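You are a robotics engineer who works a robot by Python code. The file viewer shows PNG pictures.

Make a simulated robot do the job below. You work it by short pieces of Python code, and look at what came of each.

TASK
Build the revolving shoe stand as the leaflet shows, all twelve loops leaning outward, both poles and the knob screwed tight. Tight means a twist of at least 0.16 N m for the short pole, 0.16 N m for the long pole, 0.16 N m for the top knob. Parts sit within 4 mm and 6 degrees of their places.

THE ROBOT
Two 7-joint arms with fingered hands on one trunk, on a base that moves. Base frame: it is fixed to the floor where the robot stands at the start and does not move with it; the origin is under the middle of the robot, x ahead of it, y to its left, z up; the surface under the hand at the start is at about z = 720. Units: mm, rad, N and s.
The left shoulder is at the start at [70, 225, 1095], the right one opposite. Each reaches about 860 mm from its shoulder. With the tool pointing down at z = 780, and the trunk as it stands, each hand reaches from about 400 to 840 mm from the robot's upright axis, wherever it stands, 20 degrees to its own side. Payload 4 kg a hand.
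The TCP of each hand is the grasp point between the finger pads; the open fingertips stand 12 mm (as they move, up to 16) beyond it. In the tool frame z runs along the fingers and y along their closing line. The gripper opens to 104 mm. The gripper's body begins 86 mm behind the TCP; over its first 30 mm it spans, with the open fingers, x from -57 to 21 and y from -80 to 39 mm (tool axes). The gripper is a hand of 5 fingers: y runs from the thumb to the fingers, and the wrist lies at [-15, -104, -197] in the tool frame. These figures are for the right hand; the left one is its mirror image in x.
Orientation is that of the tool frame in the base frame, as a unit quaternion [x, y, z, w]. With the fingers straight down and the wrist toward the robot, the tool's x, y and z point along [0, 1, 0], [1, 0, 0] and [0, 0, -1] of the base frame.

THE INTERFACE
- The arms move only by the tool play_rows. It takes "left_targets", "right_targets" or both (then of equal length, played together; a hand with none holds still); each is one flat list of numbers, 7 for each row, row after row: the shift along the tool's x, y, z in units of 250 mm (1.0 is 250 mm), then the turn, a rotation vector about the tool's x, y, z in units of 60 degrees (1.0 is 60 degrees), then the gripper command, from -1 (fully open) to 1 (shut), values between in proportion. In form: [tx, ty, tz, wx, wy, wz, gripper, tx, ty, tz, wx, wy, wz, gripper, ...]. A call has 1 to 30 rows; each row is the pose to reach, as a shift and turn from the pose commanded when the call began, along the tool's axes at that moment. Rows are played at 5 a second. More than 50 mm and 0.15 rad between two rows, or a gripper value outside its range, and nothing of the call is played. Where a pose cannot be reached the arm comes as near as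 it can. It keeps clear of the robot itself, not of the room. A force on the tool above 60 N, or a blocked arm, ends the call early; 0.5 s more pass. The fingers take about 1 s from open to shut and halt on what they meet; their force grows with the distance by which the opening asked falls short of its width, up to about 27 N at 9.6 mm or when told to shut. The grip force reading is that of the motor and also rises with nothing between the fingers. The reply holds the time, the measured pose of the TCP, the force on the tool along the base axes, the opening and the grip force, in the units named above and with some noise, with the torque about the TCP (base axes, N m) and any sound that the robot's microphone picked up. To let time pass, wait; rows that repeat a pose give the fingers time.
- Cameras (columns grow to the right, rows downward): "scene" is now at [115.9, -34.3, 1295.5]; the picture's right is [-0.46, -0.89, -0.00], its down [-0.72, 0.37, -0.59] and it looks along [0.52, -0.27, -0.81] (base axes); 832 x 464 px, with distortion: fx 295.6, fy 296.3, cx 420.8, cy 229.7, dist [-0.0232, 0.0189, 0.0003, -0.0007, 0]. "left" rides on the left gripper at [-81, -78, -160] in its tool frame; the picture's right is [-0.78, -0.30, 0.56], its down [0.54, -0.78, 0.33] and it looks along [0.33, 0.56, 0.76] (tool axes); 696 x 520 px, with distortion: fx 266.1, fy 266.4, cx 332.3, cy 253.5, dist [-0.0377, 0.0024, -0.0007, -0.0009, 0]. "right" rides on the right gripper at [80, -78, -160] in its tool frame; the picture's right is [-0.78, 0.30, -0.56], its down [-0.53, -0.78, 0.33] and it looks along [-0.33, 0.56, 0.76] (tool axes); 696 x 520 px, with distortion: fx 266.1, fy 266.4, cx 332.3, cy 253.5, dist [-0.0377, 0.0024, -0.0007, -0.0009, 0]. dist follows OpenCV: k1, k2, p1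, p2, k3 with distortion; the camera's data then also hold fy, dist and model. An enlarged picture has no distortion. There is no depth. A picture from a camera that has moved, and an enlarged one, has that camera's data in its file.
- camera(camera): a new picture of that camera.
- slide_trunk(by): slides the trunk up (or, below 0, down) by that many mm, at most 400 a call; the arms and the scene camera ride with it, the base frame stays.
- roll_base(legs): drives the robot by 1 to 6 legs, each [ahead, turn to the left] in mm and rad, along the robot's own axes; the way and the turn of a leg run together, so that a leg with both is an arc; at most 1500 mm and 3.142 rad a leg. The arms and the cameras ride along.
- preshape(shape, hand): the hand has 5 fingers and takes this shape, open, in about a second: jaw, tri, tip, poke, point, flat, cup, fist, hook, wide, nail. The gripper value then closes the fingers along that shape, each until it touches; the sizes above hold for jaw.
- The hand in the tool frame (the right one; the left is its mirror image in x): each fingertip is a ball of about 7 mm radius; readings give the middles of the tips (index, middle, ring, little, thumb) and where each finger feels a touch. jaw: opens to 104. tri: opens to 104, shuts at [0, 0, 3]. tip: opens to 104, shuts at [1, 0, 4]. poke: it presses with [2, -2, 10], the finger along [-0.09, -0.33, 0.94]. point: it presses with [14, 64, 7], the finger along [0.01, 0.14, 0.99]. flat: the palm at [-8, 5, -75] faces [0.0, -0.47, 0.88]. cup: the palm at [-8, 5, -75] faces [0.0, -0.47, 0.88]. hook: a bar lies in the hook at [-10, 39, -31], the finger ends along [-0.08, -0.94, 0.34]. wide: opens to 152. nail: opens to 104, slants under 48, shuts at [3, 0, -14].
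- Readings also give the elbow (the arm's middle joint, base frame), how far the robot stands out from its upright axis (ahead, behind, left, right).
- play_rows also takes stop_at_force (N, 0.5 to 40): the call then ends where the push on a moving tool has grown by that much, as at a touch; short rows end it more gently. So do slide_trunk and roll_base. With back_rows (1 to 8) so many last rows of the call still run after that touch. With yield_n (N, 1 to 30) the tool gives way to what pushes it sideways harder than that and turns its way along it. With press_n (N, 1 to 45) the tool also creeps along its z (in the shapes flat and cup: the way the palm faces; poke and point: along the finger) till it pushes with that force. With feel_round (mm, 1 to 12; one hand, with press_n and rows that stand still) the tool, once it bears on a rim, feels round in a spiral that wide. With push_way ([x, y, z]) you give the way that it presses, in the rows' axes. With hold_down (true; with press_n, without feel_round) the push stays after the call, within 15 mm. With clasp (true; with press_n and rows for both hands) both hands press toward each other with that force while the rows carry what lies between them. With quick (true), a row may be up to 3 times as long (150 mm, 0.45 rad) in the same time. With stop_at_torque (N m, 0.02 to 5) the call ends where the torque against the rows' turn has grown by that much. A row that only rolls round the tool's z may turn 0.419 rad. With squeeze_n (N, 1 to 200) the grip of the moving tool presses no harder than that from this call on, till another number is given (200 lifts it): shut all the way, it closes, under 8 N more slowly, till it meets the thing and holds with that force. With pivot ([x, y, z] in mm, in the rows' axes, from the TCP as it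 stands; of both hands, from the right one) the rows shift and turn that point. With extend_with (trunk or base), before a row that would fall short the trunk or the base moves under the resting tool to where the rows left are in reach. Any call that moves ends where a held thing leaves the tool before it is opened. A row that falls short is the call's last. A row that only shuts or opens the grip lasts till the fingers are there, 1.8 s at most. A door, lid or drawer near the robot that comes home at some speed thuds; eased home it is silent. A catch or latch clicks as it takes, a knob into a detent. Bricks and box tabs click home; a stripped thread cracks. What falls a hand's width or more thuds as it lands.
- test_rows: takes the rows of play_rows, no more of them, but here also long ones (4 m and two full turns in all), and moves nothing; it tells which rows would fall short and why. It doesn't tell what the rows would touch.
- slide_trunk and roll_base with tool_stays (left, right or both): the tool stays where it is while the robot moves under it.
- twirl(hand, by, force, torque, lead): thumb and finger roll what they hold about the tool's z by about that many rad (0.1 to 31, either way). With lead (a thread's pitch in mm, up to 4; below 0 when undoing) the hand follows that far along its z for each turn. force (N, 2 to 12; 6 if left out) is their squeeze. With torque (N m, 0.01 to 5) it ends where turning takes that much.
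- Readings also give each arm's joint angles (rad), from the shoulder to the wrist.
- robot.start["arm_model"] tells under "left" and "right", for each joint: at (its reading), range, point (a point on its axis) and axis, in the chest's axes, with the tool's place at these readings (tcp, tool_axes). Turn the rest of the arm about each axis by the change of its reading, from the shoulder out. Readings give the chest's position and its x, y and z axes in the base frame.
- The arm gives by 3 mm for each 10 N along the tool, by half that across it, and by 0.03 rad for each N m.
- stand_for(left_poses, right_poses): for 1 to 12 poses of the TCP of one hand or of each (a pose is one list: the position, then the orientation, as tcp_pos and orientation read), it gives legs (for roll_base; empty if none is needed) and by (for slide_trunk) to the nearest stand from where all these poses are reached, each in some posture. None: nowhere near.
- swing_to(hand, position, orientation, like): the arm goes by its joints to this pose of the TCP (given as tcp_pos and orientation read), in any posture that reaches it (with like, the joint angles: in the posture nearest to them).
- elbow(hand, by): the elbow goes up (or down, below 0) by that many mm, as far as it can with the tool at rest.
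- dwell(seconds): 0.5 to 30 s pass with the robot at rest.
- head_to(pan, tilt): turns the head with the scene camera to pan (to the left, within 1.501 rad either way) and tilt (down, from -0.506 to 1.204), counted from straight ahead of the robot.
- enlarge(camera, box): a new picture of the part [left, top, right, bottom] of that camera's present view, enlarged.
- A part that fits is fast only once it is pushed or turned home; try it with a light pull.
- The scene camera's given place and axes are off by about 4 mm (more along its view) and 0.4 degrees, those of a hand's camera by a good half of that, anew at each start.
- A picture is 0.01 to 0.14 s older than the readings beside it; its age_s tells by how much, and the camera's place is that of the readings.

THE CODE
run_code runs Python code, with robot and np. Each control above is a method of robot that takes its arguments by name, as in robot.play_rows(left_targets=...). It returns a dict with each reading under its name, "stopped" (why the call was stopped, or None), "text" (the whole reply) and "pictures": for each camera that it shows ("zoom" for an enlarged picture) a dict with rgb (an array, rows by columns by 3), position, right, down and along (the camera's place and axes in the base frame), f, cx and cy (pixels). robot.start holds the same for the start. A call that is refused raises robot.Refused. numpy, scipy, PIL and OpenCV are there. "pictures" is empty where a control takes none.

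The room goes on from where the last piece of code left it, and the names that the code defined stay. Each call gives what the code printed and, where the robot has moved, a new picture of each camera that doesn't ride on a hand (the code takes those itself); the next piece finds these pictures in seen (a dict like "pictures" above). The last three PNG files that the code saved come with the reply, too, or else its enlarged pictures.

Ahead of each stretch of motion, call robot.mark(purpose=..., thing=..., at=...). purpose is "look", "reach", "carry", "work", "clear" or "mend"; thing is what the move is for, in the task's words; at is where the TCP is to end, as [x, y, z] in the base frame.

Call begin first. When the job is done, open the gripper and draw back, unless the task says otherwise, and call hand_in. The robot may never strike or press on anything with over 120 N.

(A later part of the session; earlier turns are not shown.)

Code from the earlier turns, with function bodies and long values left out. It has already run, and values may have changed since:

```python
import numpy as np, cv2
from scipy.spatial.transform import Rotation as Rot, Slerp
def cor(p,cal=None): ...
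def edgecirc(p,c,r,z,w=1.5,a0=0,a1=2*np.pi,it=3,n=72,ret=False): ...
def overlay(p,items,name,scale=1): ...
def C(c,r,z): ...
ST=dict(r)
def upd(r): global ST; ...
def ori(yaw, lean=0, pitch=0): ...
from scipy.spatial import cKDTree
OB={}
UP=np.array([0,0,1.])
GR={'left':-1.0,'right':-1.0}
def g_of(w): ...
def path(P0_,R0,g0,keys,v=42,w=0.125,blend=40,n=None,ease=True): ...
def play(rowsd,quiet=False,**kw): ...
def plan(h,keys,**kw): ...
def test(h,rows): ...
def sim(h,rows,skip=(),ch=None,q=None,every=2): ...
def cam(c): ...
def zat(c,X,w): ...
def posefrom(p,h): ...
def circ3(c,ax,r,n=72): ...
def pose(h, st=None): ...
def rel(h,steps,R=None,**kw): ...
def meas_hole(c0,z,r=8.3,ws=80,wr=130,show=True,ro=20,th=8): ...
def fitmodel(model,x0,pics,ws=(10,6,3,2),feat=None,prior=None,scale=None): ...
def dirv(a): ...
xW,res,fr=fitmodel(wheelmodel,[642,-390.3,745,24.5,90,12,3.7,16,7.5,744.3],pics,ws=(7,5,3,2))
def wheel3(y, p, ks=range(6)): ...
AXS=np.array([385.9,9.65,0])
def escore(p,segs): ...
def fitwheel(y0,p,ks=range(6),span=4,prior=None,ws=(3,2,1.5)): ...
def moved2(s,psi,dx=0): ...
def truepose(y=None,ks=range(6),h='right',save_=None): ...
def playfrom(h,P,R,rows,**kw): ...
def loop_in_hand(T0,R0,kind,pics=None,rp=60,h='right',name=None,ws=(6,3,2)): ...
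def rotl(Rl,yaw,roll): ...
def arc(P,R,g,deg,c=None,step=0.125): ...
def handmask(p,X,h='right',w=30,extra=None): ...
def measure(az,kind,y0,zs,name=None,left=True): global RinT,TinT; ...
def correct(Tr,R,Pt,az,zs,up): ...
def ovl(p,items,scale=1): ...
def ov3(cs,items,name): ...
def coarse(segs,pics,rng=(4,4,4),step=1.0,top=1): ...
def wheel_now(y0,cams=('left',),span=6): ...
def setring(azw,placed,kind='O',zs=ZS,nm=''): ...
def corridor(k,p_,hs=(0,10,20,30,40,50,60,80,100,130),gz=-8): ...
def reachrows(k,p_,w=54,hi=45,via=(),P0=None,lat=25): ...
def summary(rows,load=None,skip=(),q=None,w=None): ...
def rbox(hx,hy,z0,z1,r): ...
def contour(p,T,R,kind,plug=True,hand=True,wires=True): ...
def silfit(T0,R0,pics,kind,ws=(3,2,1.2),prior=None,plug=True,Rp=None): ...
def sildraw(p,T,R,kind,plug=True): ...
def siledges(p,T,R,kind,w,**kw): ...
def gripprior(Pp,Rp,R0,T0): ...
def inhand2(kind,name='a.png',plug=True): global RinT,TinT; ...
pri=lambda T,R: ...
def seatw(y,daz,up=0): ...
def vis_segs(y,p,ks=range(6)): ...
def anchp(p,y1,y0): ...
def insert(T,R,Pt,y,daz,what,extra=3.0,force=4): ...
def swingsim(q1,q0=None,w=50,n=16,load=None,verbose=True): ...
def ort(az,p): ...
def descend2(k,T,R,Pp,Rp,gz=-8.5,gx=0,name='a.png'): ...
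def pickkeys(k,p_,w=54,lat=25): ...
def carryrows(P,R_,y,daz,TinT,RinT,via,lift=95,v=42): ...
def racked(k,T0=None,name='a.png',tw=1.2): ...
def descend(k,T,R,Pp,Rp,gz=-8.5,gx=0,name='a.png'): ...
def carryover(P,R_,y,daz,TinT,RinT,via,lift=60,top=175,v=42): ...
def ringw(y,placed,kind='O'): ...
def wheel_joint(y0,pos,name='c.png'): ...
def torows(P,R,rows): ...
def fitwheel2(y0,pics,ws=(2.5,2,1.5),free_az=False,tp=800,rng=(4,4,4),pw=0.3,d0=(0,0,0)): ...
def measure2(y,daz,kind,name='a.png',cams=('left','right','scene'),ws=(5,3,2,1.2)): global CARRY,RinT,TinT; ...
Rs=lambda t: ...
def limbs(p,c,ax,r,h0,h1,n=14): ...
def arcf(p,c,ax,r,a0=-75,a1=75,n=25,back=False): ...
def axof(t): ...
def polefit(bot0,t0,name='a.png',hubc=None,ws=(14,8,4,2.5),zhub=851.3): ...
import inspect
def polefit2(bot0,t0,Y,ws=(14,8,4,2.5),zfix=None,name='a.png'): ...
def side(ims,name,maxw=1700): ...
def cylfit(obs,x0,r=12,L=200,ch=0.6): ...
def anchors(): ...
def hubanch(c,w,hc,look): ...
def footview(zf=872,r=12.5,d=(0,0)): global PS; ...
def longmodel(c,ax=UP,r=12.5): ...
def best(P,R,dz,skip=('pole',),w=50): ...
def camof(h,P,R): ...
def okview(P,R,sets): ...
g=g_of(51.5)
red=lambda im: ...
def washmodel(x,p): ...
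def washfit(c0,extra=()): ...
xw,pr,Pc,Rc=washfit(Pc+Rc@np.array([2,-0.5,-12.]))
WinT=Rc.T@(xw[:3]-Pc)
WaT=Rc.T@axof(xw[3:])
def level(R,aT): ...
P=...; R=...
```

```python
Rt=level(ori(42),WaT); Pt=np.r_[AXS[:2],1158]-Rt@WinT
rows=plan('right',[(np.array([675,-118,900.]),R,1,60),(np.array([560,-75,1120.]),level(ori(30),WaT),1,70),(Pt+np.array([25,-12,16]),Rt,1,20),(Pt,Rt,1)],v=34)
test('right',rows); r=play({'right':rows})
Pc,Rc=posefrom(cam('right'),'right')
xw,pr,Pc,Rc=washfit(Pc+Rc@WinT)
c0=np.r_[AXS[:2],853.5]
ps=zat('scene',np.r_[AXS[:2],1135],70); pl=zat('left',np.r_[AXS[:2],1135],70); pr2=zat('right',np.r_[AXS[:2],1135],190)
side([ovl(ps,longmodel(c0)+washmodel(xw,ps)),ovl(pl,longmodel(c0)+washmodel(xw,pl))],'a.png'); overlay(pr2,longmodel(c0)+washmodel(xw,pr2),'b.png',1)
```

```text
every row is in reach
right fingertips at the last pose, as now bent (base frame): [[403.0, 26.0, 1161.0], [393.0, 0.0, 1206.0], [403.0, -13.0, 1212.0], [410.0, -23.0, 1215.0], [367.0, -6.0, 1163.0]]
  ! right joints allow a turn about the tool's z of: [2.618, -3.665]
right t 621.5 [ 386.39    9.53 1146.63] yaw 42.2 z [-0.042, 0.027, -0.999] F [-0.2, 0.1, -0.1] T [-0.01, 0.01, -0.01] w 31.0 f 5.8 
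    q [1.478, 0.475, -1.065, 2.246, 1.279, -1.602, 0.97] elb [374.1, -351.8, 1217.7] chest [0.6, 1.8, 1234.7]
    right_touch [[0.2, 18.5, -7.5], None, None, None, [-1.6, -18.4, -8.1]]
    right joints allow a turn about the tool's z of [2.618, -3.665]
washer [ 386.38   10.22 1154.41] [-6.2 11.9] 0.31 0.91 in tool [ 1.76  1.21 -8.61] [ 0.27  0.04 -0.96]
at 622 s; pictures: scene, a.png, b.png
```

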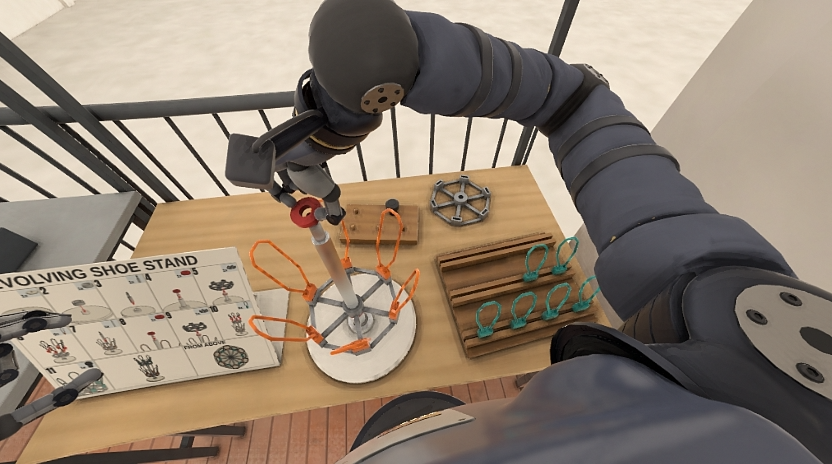

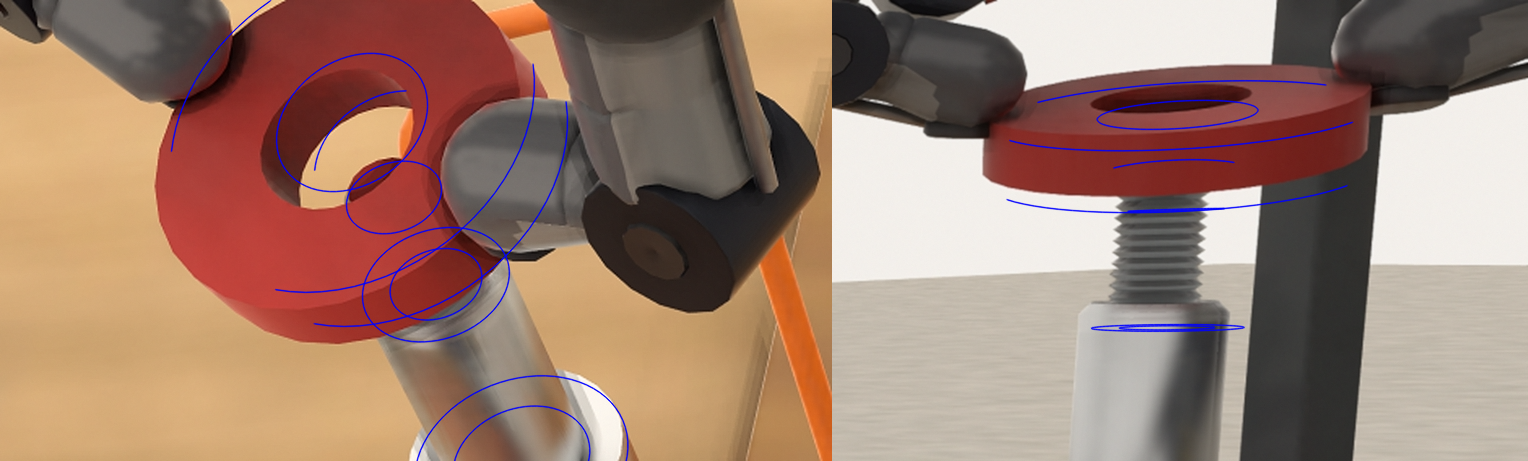

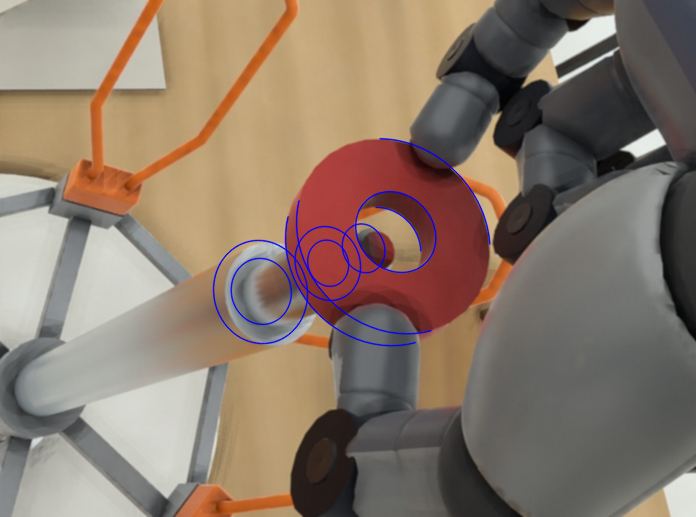

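```python
SH=np.r_[AXS[:2],1091.5]
def pmod(v,p,top=26):
    c=SH+v
    return limbs(p,c,UP,12.5,-45,-2,14)+limbs(p,c,UP,8,12,top,8)+[arcf(p,c,UP,12.5,-70,70)]
def poleanch(c,w,look=None,rng_=5,top=26):
    p=zat(c,SH+UP*15 if look is None else look,w)
    view=cor(p)['position']-SH; view/=np.linalg.norm(view); e1=np.cross(UP,view); e1/=np.linalg.norm(e1); e2=np.cross(view,e1)
    g=np.arange(-rng_,rng_+.1,.5)
    a=max((escore(p,pmod(a*e1,p,top)[:4]),a) for a in np.arange(-rng_,rng_+.1,.25))[1]
    b_=max((escore(p,pmod(a*e1+b_*e2,p,top)[4:]),b_) for b_ in np.arange(-rng_,rng_+.1,.25))[1]
    v,res,fr=fitmodel(lambda v,p:pmod(v,p,top),a*e1+b_*e2,[p],ws=(4,3,2),prior=lambda v:[v@view*30])
    print(c,v.round(2),round(res,2),round(fr,2),end=' | '); return v,p
V={}; ims=[]
for c,w in(('scene',90),('left',90),('right',170)):
    V[c],p=poleanch(c,w,look=SH+UP*(5 if c!='scene' else 10)); ims.append(ovl(p,pmod(V[c],p)))
side(ims,'a.png')
```

```text
scene [0.9  0.33 0.74] 0.24 1.0 | left [1.55 0.25 4.04] 0.28 0.91 | right [ 2.08 -1.57  1.03] 0.01 0.95 |
at 622 s; pictures: a.png
```

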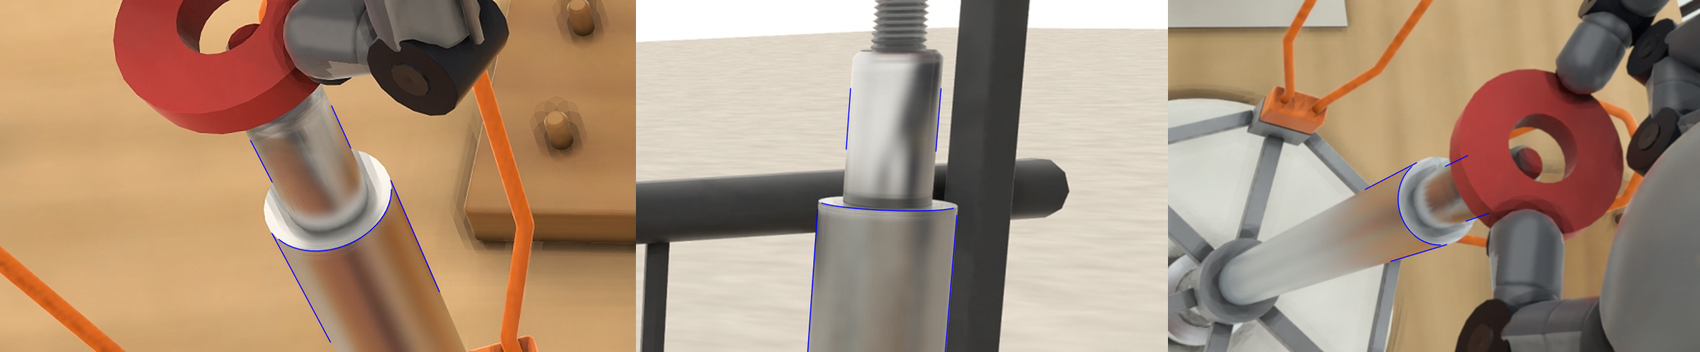

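```python
def anc(c,X,w): return anchp(zat(c,X+V[c],w),np.r_[SH+V[c],0,0,0],np.r_[SH,0,0,0])
def wm2(x,p):
    ax=axof(x[3:]); c=x[:3]
    if p['src']=='left': return [arcf(p,c-ax*8,ax,20,-75,75),arcf(p,c,ax,20,-45,45,back=True),arcf(p,c,ax,20,-70,70)]+limbs(p,c,ax,20,-7.5,-3,5)
    return [circ3(c,ax,8.3),arcf(p,c-ax*8,ax,20,-60,25),arcf(p,c,ax,20,-60,25),arcf(p,c-ax*8,ax,8.3,-50,50,back=True)]
def washfit3(x0,ws=(16,10,5,3)):
    pics=[anc('scene',x0[:3],70),anc('left',x0[:3],70),anc('right',x0[:3],170)]
    x,res,fr=fitmodel(wm2,x0,pics,ws=ws,scale=[1,1,1,.01,.01]); ax=axof(x[3:])
    print('washer top',(x[:3]-SH).round(2),'bottom',(x[:3]-ax*8-SH).round(2),np.degrees(x[3:]).round(1),round(res,2),round(fr,2))
    side([ovl(p,wm2(x,p)+[C(AXS,5,1140.5),C(AXS,8,1125.2)]) for p in pics],'a.png'); return x
xw=washfit3(np.r_[xw[:3]+[-2.5,1.2,-1.5],xw[3:]])
```

```text
washer top [-1.1   2.3  61.03] bottom [-0.27  0.67 53.24] [-6.1 12. ] 0.5 0.78
at 622 s; pictures: a.png
```

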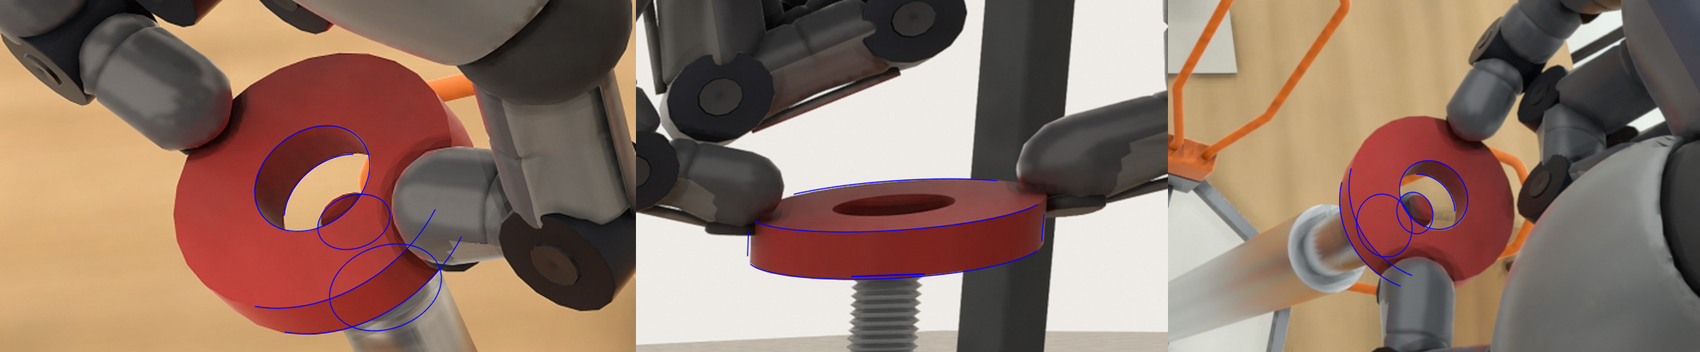

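```python
ax=axof(xw[3:]); cm=xw[:3]-ax*4; P,R=pose('right'); off=-R@np.array([0.7,1.05,-4.8])
v=np.cross(ax,UP); rv=v/np.linalg.norm(v)*np.arcsin(np.linalg.norm(v))
st=[]
for f,h in((0.2,55),(0.45,51),(0.75,46.5),(1,43),(1,41)):
    Rm=Rot.from_rotvec(rv*f).as_matrix(); tgt=SH+UP*h+(cm-SH)*[1,1,0]*(1-min(1,f*1.6))
    st.append((tgt+Rm@off-(cm+off),1,rv*f))
r=rel('right',st)
for c,w in(('scene',90),('left',90),('right',170)): V[c],p=poleanch(c,w,look=SH+UP*5,top=20)
xw=washfit3(np.r_[SH+UP*45,0,0])
```

```text
! right joints allow a turn about the tool's z of: [2.793, -3.665]
right t 623.0 [ 386.87    8.73 1130.79] yaw 41.9 z [-0.143, 0.23, -0.963] F [0.5, 0.7, 0.5] T [0.02, 0.01, -0.03] w 31.1 f 6.3 
    q [1.302, 0.599, -0.986, 2.279, 1.285, -1.41, 0.942] elb [346.1, -392.5, 1171.0] chest [0.6, 2.2, 1234.7]
    right_touch [[-1.0, 18.0, -7.8], None, None, None, [-1.1, -18.5, -8.1]]
    right joints allow a turn about the tool's z of [2.793, -3.665]
scene [0.92 0.33 0.76] 0.26 0.97 | left [1.57 0.28 3.93] 0.49 0.88 | right [ 2.82 -1.45  0.95] 0.2 0.88 | washer top [ 0.32 -0.1  46.23] bottom [ 0.24 -0.13 38.23] [0.6 0.2] 0.57 0.72
at 623 s; pictures: scene, a.png
```

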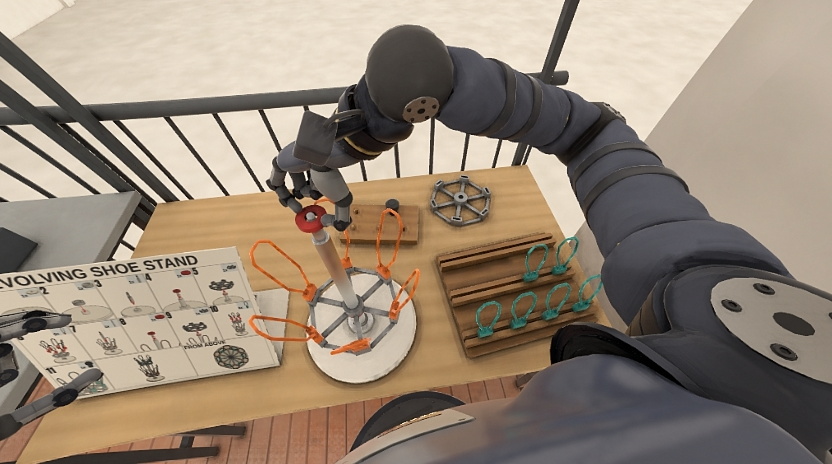

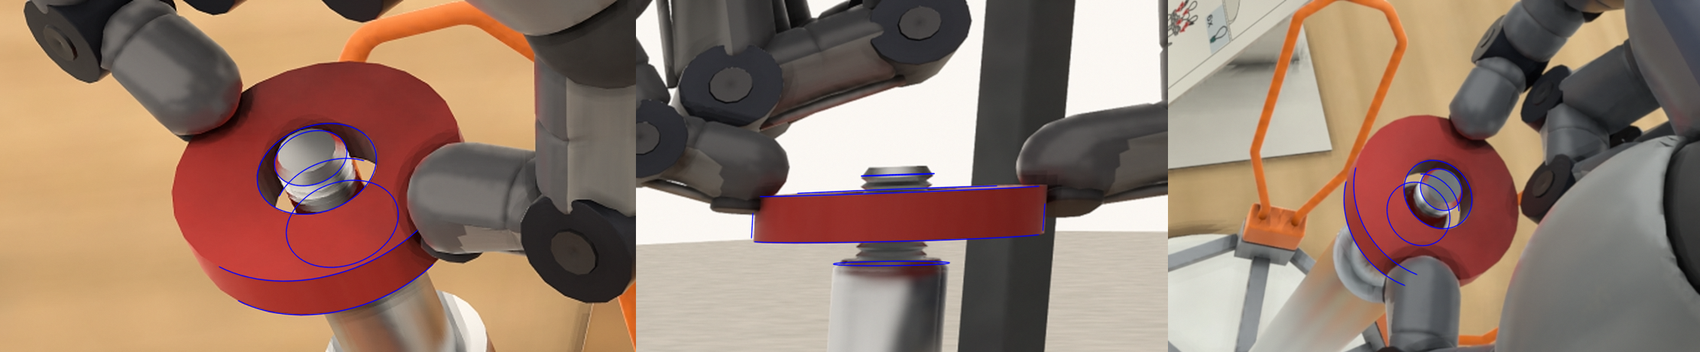

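```python
d=np.array([-0.2,0.1,0])
r=rel('right',[(d-UP*h,1) for h in(2,4,6,9,13,18,23,28,33,36,38)],stop_at_force=2.5)
for c,w in(('left',90),): V[c],p=poleanch(c,w,look=SH+UP*5,top=20)
side([anc('scene',SH+UP*20,70)['rgb'],anc('left',SH+UP*20,70)['rgb']],'a.png')
```

```text
! right joints allow a turn about the tool's z of: [2.793, -3.84]
right t 625.5 [ 385.74    8.95 1092.71] yaw 41.9 z [-0.144, 0.229, -0.963] F [0.5, 0.0, 1.3] T [0.0, 0.01, 0.0] w 31.2 f 5.6 
    q [1.211, 0.623, -1.037, 2.307, 1.183, -1.356, 0.927] elb [338.0, -401.4, 1146.8] chest [0.6, 1.8, 1234.8]
    right_touch [[-0.9, 18.4, -8.3], None, None, None, [-1.2, -18.8, -7.2]]
    right joints allow a turn about the tool's z of [2.793, -3.84]
left [1.28 0.6  0.84] 0.48 0.87 |
at 625 s; pictures: scene, a.png
```

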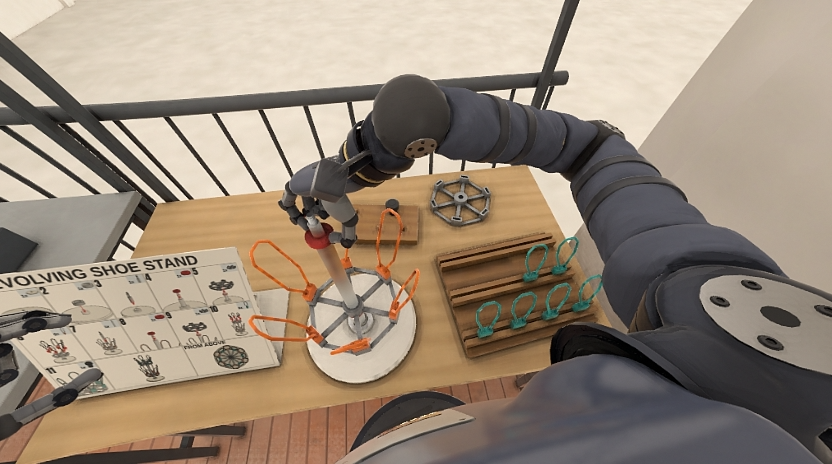

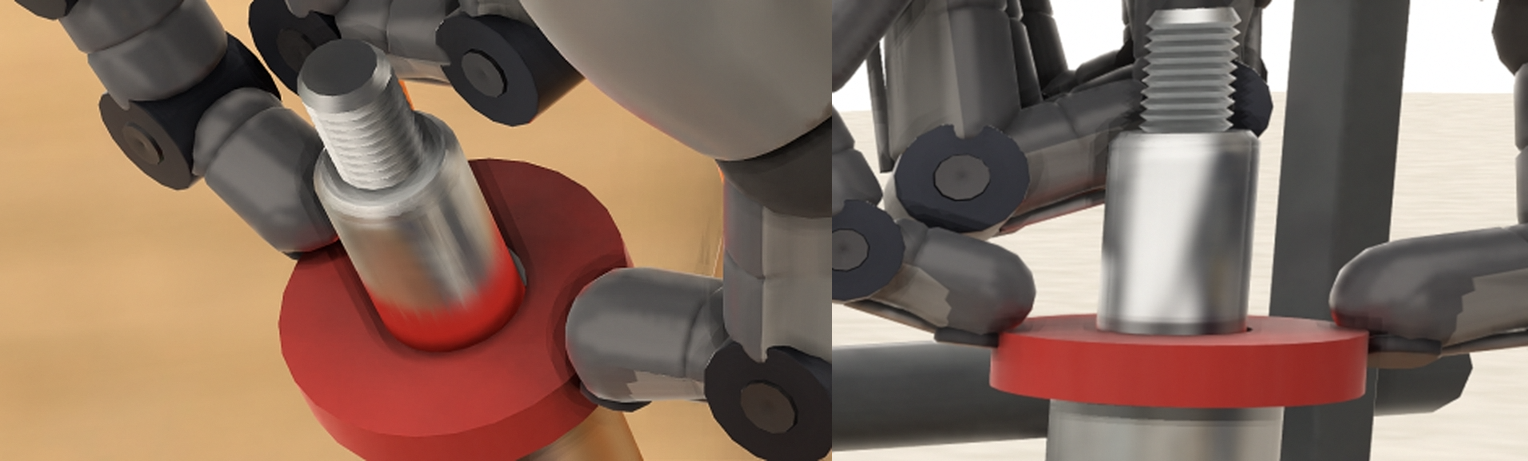

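```python
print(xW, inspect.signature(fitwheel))
P,R=pose('right'); WH=np.array([642.3,-390.6,744.25])
rows=[(P,R,g_of(44)),(P,R,g_of(56))]+path(P,R,g_of(56),[(P-R[:,2]*72,R,g_of(70),25),(np.array([520,-170,1130.]),ori(22),g_of(90),90),(np.r_[WH[:2],880],ori(-5.5),-1,50),(np.r_[WH[:2],805],ori(-5.5),-1)])
q=sim('right',rows,every=3); test('right',rows)
```

```text
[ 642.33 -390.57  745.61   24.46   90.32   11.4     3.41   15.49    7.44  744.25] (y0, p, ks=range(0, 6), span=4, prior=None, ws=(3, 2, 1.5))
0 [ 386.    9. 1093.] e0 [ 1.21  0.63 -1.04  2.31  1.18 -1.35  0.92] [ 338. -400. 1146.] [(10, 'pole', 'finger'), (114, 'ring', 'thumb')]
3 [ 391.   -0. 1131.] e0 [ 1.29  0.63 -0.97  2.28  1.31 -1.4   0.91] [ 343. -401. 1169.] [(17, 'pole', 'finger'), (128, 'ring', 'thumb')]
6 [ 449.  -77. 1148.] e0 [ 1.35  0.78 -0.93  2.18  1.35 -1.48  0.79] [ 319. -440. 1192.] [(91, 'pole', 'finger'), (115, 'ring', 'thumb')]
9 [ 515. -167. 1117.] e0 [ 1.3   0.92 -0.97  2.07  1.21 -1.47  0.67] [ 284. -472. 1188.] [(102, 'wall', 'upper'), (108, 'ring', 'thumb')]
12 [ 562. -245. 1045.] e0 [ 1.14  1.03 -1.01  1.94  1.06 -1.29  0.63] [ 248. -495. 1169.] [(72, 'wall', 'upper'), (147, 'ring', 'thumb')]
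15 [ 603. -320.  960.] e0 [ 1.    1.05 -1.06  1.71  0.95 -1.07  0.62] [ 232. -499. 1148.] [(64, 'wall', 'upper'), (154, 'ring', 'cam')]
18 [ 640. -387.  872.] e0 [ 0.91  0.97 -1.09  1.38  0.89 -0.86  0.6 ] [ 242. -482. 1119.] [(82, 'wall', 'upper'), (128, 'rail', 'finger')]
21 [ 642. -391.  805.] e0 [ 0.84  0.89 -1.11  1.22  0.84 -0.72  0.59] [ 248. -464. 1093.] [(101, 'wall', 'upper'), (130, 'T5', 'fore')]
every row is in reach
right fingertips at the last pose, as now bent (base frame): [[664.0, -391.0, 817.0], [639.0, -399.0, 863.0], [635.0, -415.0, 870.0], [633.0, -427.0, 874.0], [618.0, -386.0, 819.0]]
at 625 s; pictures: scene
```

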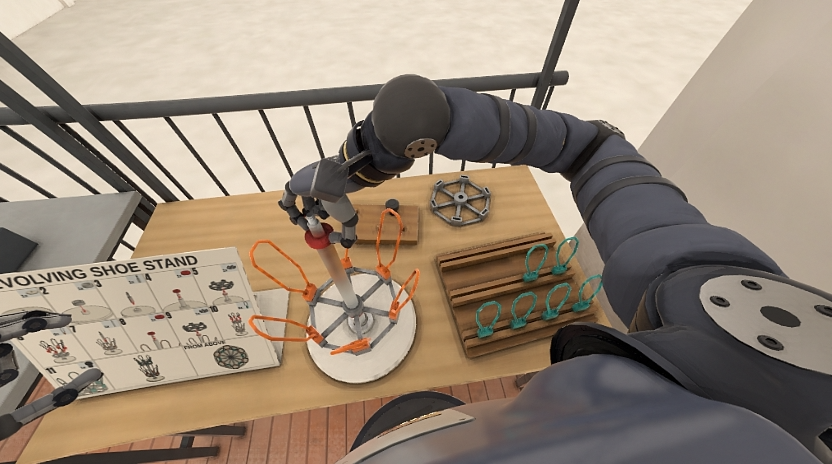

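```python
robot.mark(purpose='reach',thing='second wheel',at=[642.3,-390.6,742])
r=play({'right':rows})
r=upd(robot.preshape(shape='tri',hand='right')); GR['right']=-1
X,pr,pb=meas_hole(WH,744.25,wr=150,ws=50,show=False)
pw=zat('right',WH,330)
yW2=np.r_[WH,24.46,0,0]; FULL=[]
y1,res,fr,model=fitwheel2(yW2,[pw],free_az=True); print(y1,res,fr)
side([ovl(pw,model(y1,pw)),anc('left',SH+UP*20,70)['rgb']],'a.png')
```

```text
! right joints allow a turn about the tool's z of: [1.745, -1.047]
right t 631.2 [ 640.59 -390.63  802.42] yaw -5.5 z [-0.006, 0.006, -1.0] F [0.2, 0.0, -0.8] T [-0.04, -0.01, -0.01] w 102.5 f 0.0 
    q [0.843, 0.888, -1.11, 1.232, 0.852, -0.731, 0.588] elb [247.9, -464.9, 1087.6] chest [0.3, 0.4, 1229.6]
    right joints allow a turn about the tool's z of [1.745, -1.047]
   right [ 641.25 -392.19    8.3 ] 0.02 72
   scene [ 642.12 -390.6     8.34] 0.06 72
hole [ 640.86 -390.65  745.87] [0.84 0.84]
[ 641.36 -392.05  744.26   24.46   -0.      0.  ] 0.25096720988784144 0.9821073558648111
at 632 s; pictures: scene, a.png
```

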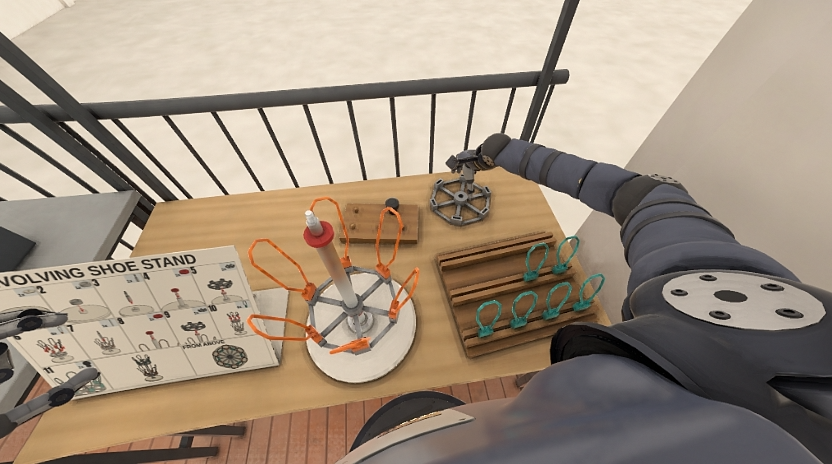

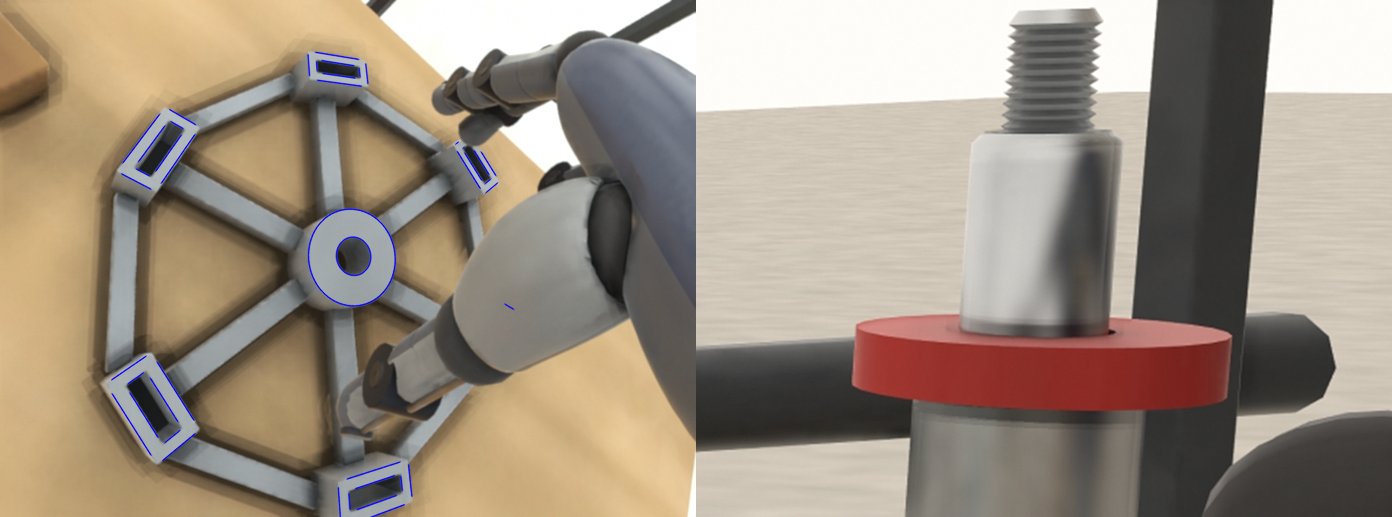

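```python
Pc,Rc=posefrom(cam('right'),'right'); tgt=np.array([641.3,-392.1,742.3]); Rt=ori(-5.5)
Pp,Rp=pose('right')
rows=path(Pc,Rp,-1,[(tgt+UP*14,Rt,g_of(60))],v=22)
playfrom('right',Pc,Rp,rows)
pw=zat('right',WH,170); Pc,Rc=posefrom(cam('right'),'right'); x_=edgecirc(pw,tgt[:2],8.3,744.25,w=3)[0]; print(x_,Rc.T@(np.r_[x_[:2],744.25]-Pc))
d=np.r_[x_[:2],742.3]-Pc; print(d)
r=rel('right',[(d*[1,1,f],g_of(60)) for f in(0.35,0.65,0.87,1)],stop_at_force=3)
pw=zat('right',WH,200); side([pw['rgb'],zat('scene',WH,50)['rgb']],'a.png')
```

```text
! right joints allow a turn about the tool's z of: [1.571, -0.175]
right t 633.2 [ 640.63 -389.85  759.29] yaw -5.4 z [-0.002, -0.005, -1.0] F [0.0, -0.5, -0.3] T [-0.01, 0.02, -0.03] w 60.6 f 0.0 
    q [0.806, 0.82, -1.145, 1.112, 0.81, -0.628, 0.597] elb [251.9, -451.5, 1075.2] chest [1.2, 0.1, 1233.2]
    right joints allow a turn about the tool's z of [1.571, -0.175]
[ 642.19 -393.56    8.43] [-2.63  2.49 14.99]
[  2.19  -2.93 -16.93]
  ! right joints allow a turn about the tool's z of: [1.571, -0.175]
right t 634.4 [ 643.98 -394.08  741.43] yaw -5.3 z [-0.001, -0.006, -1.0] F [0.2, 1.1, 0.0] T [-0.02, 0.0, 0.0] w 59.9 f 0.0 
    q [0.799, 0.782, -1.148, 1.03, 0.833, -0.583, 0.553] elb [258.3, -440.3, 1066.5] chest [1.3, 0.1, 1233.1]
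    right joints allow a turn about the tool's z of [1.571, -0.175]
at 634 s; pictures: scene, a.png
```

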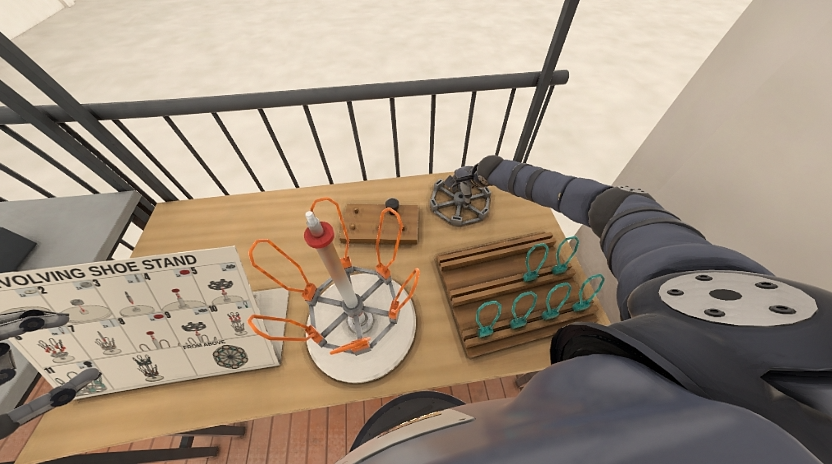

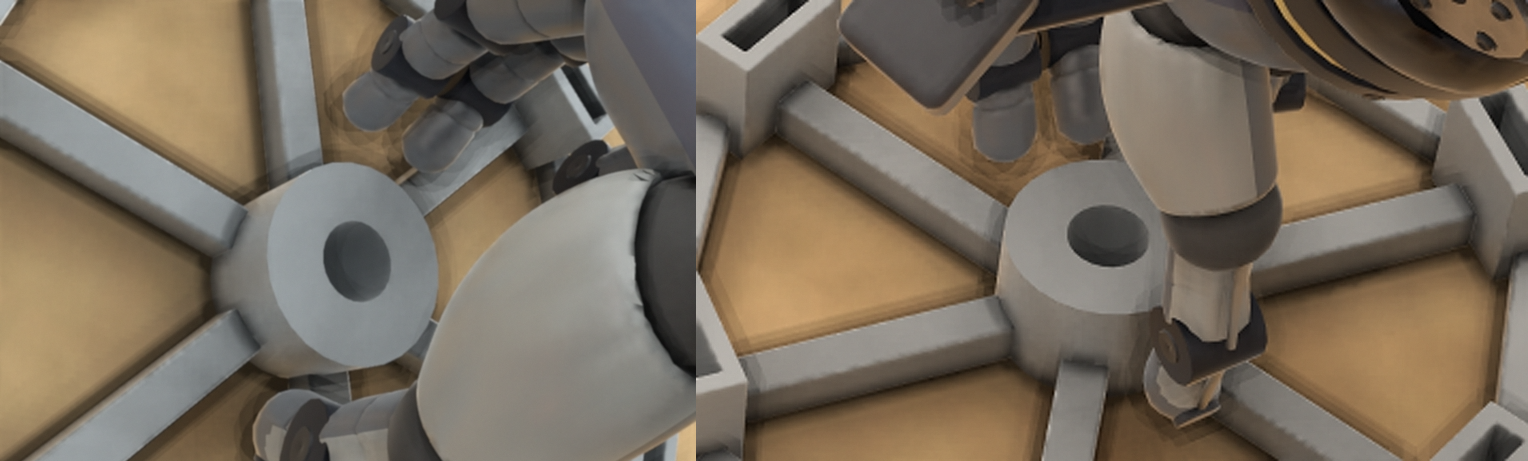

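```python
Pc,Rc=posefrom(cam('right'),'right'); x_=edgecirc(pw,tgt[:2],8.3,744.25,w=3)[0]; o=Rc.T@(np.r_[x_[:2],744.25]-Pc); print(x_,o)
d=Rc@np.array([o[0],o[1],0])*0.8 if np.hypot(o[0],o[1])<4 else np.zeros(3)
r=rel('right',[(d,g_of(50)),(d,1)],squeeze_n=22); print(ST['right_fingertips'])
robot.mark(purpose='carry',thing='second wheel',at=[386,9.6,1121])
if 30<ST['right_width']<44: r=rel('right',[(UP*h,1) for h in(5,14,28,44,55)])
Pc,Rc=posefrom(cam('right'),'right'); pw=zat('right',Pc,380)
y1,res,fr,model=fitwheel2(np.r_[Pc+UP*2.8,24.46,0,0],[pw],free_az=True,tp=5,ws=(8,5,3,2)); print(y1,np.degrees(y1[4:]),res,fr, Rc.T@(y1[:3]-Pc))
overlay(pw,model(y1,pw),'a.png',1)
```

```text
[ 642.25 -393.41    8.34] [ 1.61 -2.1  -3.21]
  ! right joints allow a turn about the tool's z of: [1.571, -0.175]
right t 636.0 [ 642.46 -392.53  741.99] yaw -5.4 z [-0.0, -0.005, -1.0] F [0.3, 0.2, -0.9] T [0.0, -0.09, 0.02] w 33.5 f 15.5 
    q [0.796, 0.789, -1.147, 1.045, 0.822, -0.588, 0.567] elb [256.5, -443.6, 1064.1] chest [1.3, 0.0, 1233.1]
    right_touch [[7.5, 20.2, 4.9], [-7.5, 17.9, 2.6], None, None, [2.6, -20.6, 3.5]]
    right joints allow a turn about the tool's z of [1.571, -0.175]
[[8.9, 22.8, 4.0], [-9.3, 21.7, 3.4], [-25.2, -6.9, -58.0], [-36.1, -8.3, -63.6], [0.4, -25.2, 2.8]]
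  ! right joints allow a turn about the tool's z of: [1.745, -1.047]
right t 637.4 [ 641.65 -391.81  796.6 ] yaw -5.4 z [-0.001, -0.006, -1.0] F [-0.8, 0.0, -2.0] T [0.0, 0.01, -0.01] w 30.1 f 22.1 
    q [0.834, 0.878, -1.114, 1.215, 0.827, -0.714, 0.595] elb [245.8, -463.3, 1086.5] chest [1.4, 0.1, 1233.1]
    right_touch [[8.6, 18.9, 4.0], [-6.9, 15.8, 4.1], None, None, [1.7, -20.4, 2.5]]
    right joints allow a turn about the tool's z of [1.745, -1.047]
[ 641.69 -389.71  798.15   22.82    0.      0.01] [0.09 0.51] 0.25143533665936846 0.968421052631579 [ 2.25  0.85 -2.95]
at 637 s; pictures: scene, a.png
```

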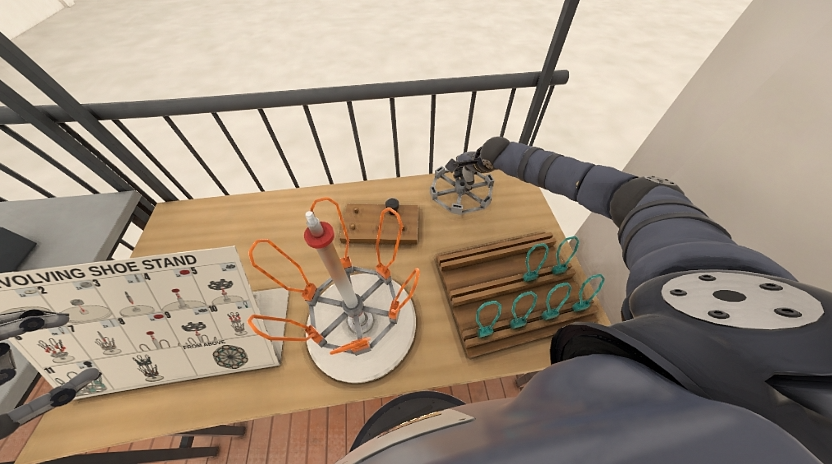

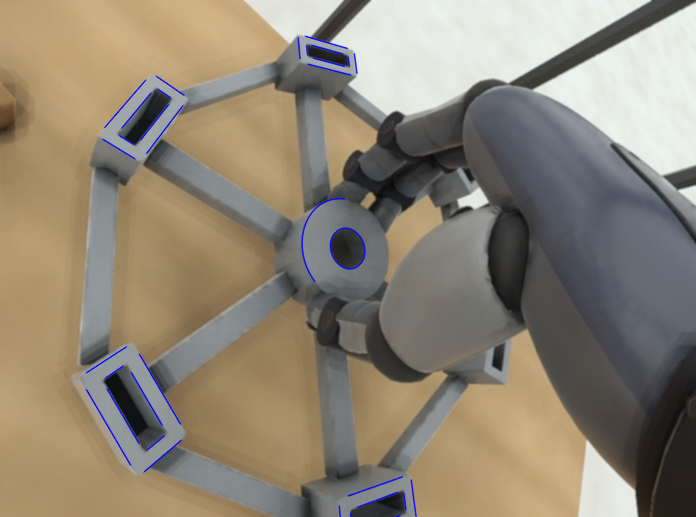

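```python
HinT=Rc.T@(y1[:3]-Pc); HaT=Rc.T@axof(y1[4:]); print(HaT)
disc=np.vstack([np.array([dirv(a)*r_+UP*z for a in range(0,360,10)]) for r_ in (21,50,80,104) for z in (2,-24)])
def discclear(rows):
    w=(999,)
    for i,(p,r_,g_) in enumerate(rows):
        X=disc+p+r_@HinT
        for k,v in OB.items(): w=min(w,(round(cKDTree(v).query(X)[0].min()),k,i)) if k!='pole' or i<len(rows)-6 else w
    return w
Rt=level(ori(56.7),HaT); Pt=np.r_[AXS[:2]+[1.8,-1.2],1172]-Rt@HinT
rows=plan('right',[(np.array([625,-350,960.]),ori(3),1,80),(np.array([520,-190,1185.]),ori(30),1,70),(Pt+np.array([12,-18,12]),Rt,1,14),(Pt,Rt,1)],v=38)
print(discclear(rows)); q=sim('right',rows,every=3); test('right',rows)
print([(round(np.linalg.norm(p[:2]-AXS[:2])),round(p[2])) for p,_,_ in rows])
```

```text
[ 0.  0. -1.]
(76, 'pole', 14)
0 [ 640. -389.  809.] e0 [ 0.84  0.9  -1.11  1.26  0.83 -0.74  0.6 ] [ 247. -469. 1093.] [(96, 'wall', 'upper'), (131, 'T5', 'fore')]
3 [ 630. -363.  905.] e0 [ 0.95  1.01 -1.08  1.5   0.94 -0.93  0.55] [ 238. -492. 1130.] [(72, 'wall', 'upper'), (138, 'rail', 'body')]
6 [ 605. -319. 1003.] e0 [ 1.09  1.07 -1.03  1.72  1.07 -1.13  0.49] [ 236. -503. 1161.] [(61, 'wall', 'upper'), (177, 'rail', 'finger')]
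9 [ 565. -258. 1089.] e0 [ 1.24  1.05 -0.97  1.89  1.22 -1.33  0.45] [ 250. -500. 1185.] [(67, 'wall', 'upper'), (181, 'ring', 'finger')]
12 [ 522. -194. 1166.] e0 [ 1.4   0.94 -0.92  1.97  1.38 -1.5   0.45] [ 283. -479. 1210.] [(96, 'wall', 'upper'), (164, 'ring', 'finger')]
15 [ 465. -107. 1183.] e0 [ 1.46  0.79 -0.92  2.08  1.45 -1.55  0.52] [ 321. -443. 1219.] [(118, 'pole', 'finger'), (140, 'wall', 'upper')]
18 [ 405.  -18. 1181.] e0 [ 1.5   0.57 -0.97  2.16  1.47 -1.54  0.59] [ 364. -383. 1225.] [(24, 'pole', 'finger'), (173, 'ring', 'finger')]
20 [ 389.    7. 1169.] e0 [ 1.5   0.5  -1.01  2.19  1.42 -1.53  0.66] [ 373. -364. 1223.] [(6, 'pole', 'finger'), (176, 'ring', 'finger')]
every row is in reach
right fingertips at the last pose, as now bent (base frame): [[395.0, 30.0, 1165.0], [408.0, 19.0, 1166.0], [408.0, -11.0, 1235.0], [418.0, -19.0, 1240.0], [376.0, -15.0, 1166.0]]
[(473, 809), (466, 833), (456, 869), (446, 905), (432, 939), (415, 972), (395, 1003), (371, 1032), (347, 1060), (322, 1089), (298, 1118), (273, 1145), (245, 1166), (214, 1179), (179, 1184), (141, 1183), (103, 1182), (66, 1182), (34, 1181), (14, 1174), (4, 1169)]
at 637 s; pictures: scene
```

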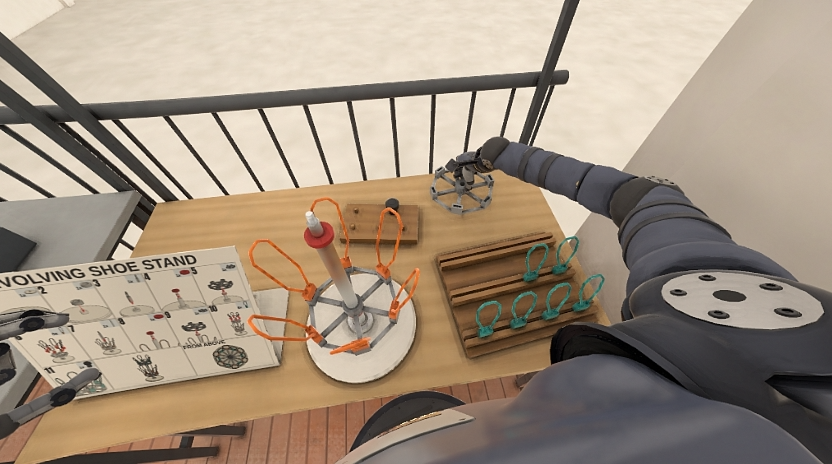

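```python
r=play({'right':rows})
Pc,Rc=posefrom(cam('right'),'right'); H0=Pc+Rc@HinT
SW0=SH+UP*8   # washer top
def pmod(v,p,top=26):
    c=SH+v
    out=limbs(p,c,UP,12.5,-60,-25 if p['cam']!='left' else -6,14)+[arcf(p,c+UP*8,UP,20,-80,80),arcf(p,c,UP,20,-70,70)]
    return out
def poleanch(c,w,look=None,rng_=5,v0=np.zeros(3)):
    p=zat(c,(SH if look is None else look)+v0,w)
    view=cor(p)['position']-SH; view/=np.linalg.norm(view); e1=np.cross(UP,view); e1/=np.linalg.norm(e1); e2=np.cross(view,e1)
    a=max((escore(p,pmod(v0+a*e1,p)[:2]),a) for a in np.arange(-rng_,rng_+.1,.25))[1]
    b_=max((escore(p,pmod(v0+a*e1+b_*e2,p)[2:]),b_) for b_ in np.arange(-rng_,rng_+.1,.25))[1]
    v,res,fr=fitmodel(lambda v,p:pmod(v,p),v0+a*e1+b_*e2,[p],ws=(4,3,2),prior=lambda v:[(v-v0)@view*30])
    print(c,v.round(2),round(res,2),round(fr,2),end=' | '); return v,p
ims=[]
for c,w in(('scene',110),('left',110),('right',190)):
    V[c],p=poleanch(c,w,look=SH+UP*25); ims.append(ovl(p,pmod(V[c],p)+[C(H0,21,H0[2]),C(H0,21,H0[2]-24),C(H0,8.35,H0[2])]))
side(ims[:2],'a.png'); side(ims[2:],'b.png')
```

```text
! right joints allow a turn about the tool's z of: [2.793, -3.491]
right t 642.0 [ 387.63    8.96 1168.01] yaw 56.6 z [0.0, 0.005, -1.0] F [0.3, -0.2, -1.8] T [-0.01, -0.01, -0.04] w 29.3 f 22.4 
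    q [1.532, 0.497, -1.023, 2.175, 1.433, -1.52, 0.67] elb [372.0, -363.0, 1227.1] chest [-1.1, -0.2, 1226.8]
    right_touch [[8.2, 19.5, 4.3], [-6.8, 15.9, 3.3], None, None, [2.6, -20.8, 3.2]]
    right joints allow a turn about the tool's z of [2.793, -3.491]
scene [-3.54 -2.73 -3.14] 0.68 0.71 | left [1.54 0.26 3.92] 0.23 0.95 | right [ 1.63 -0.59  0.7 ] 0.25 0.84 |
at 642 s; pictures: scene, a.png, b.png
```

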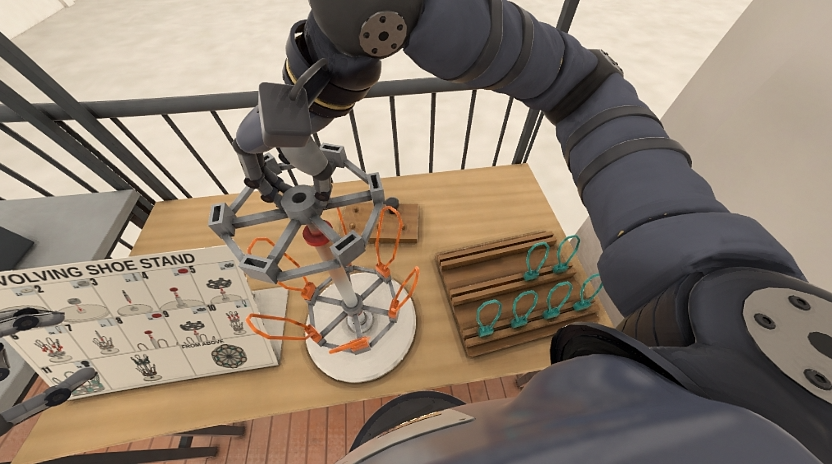

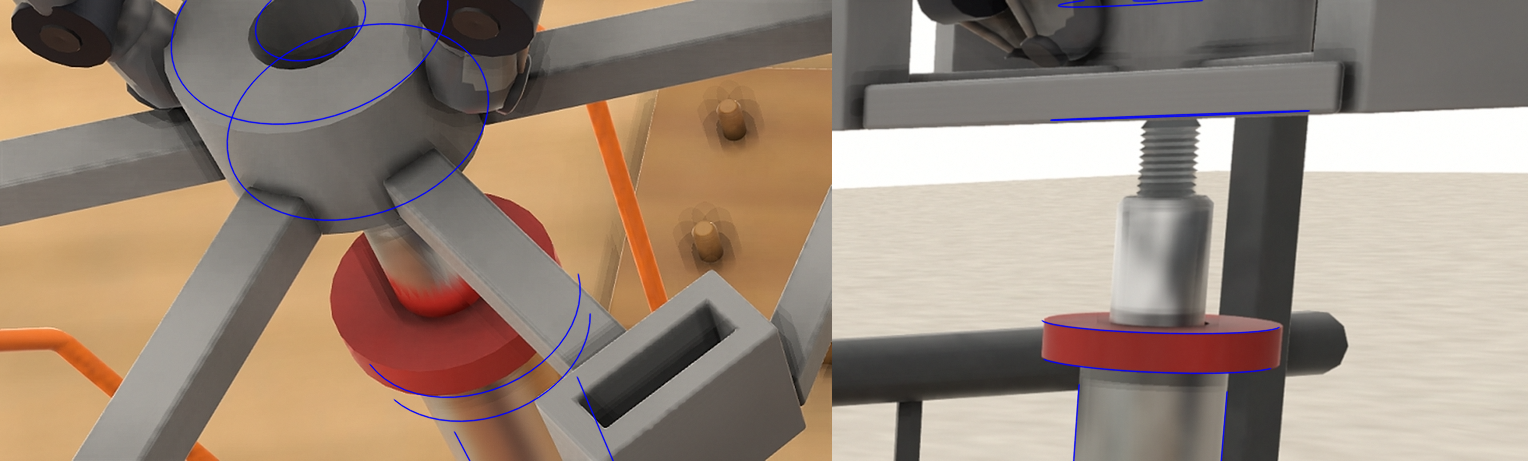

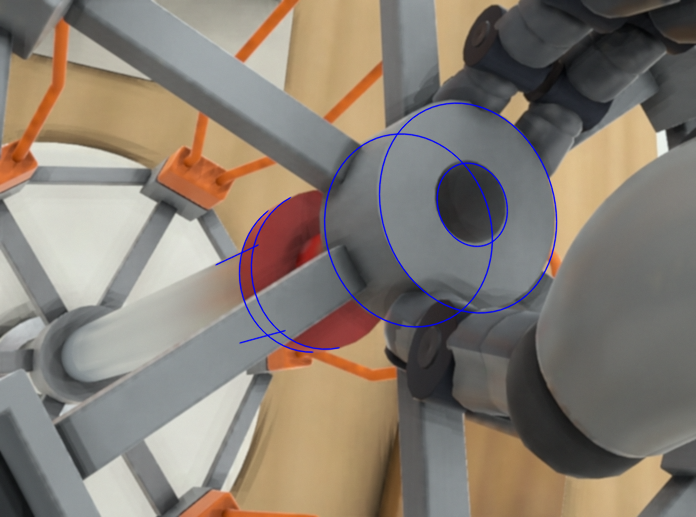

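```python
p=zat('scene',SH+UP*5,70); v0=np.array([0.9,0.33,0.75]); view=cor(p)['position']-SH; view/=np.linalg.norm(view)
pm_=lambda v,p:[arcf(p,SH+v+UP*8,UP,20,-10,120),arcf(p,SH+v,UP,20,-10,70),arcf(p,SH+v+UP*8,UP,20,-150,-110)]+limbs(p,SH+v,UP,12.5,-90,-25,14)[:1]
v,res,fr=fitmodel(pm_,v0,[p],ws=(6,4,3,2),prior=lambda v:[(v-v0)@view*30]); print(v,res,fr); im0=ovl(p,pm_(v,p)); V['scene']=v
def wheelpos(y0,name='b.png'):
    pics=[anc('scene',y0[:3],260),anc('right',y0[:3],380),anc('right',y0[:3],150),anc('scene',y0[:3],80)]
    for p in pics: p['cam']='none'
    Vs={id(p):vis_segs(y0,dict(p,cam=p['src'])) for p in pics}
    model=lambda y,p:[X[i] for X,i in zip(wheel3(y,p),Vs[id(p)]) if i is not None]
    y,res,fr=fitmodel(model,y0,pics,ws=(8,5,3,2),scale=[1,1,1,1,.01,.01]); ax=axof(y[4:])
    print('hub top',(y[:3]-SH).round(2),'bottom',(y[:3]-ax*24-SH).round(2),'az',y[3].round(1),'tilt',np.degrees(y[4:]).round(2),round(res,2),round(fr,2))
    pl=anc('left',y[:3]-UP*20,110)
    side([ovl(pics[0],model(y,pics[0])),ovl(pl,limbs(pl,y[:3],ax,21,-24,0)+[C(y[:3]-ax*24,21,y[2]-24),C(AXS,5,1141),C(AXS,8,1125.2)])],name); return y
yw2=wheelpos(np.r_[H0-V['right'],84.8,0,0]); side([im0],'a.png')
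```

```text
[ 0.87 -0.07  0.68] 0.49425837316438664 0.9272727272727272
hub top [-1.33  2.27 78.27] bottom [-1.15  2.14 54.27] az 85.2 tilt [-0.44  0.3 ] 0.46 0.85
at 642 s; pictures: b.png, a.png
```

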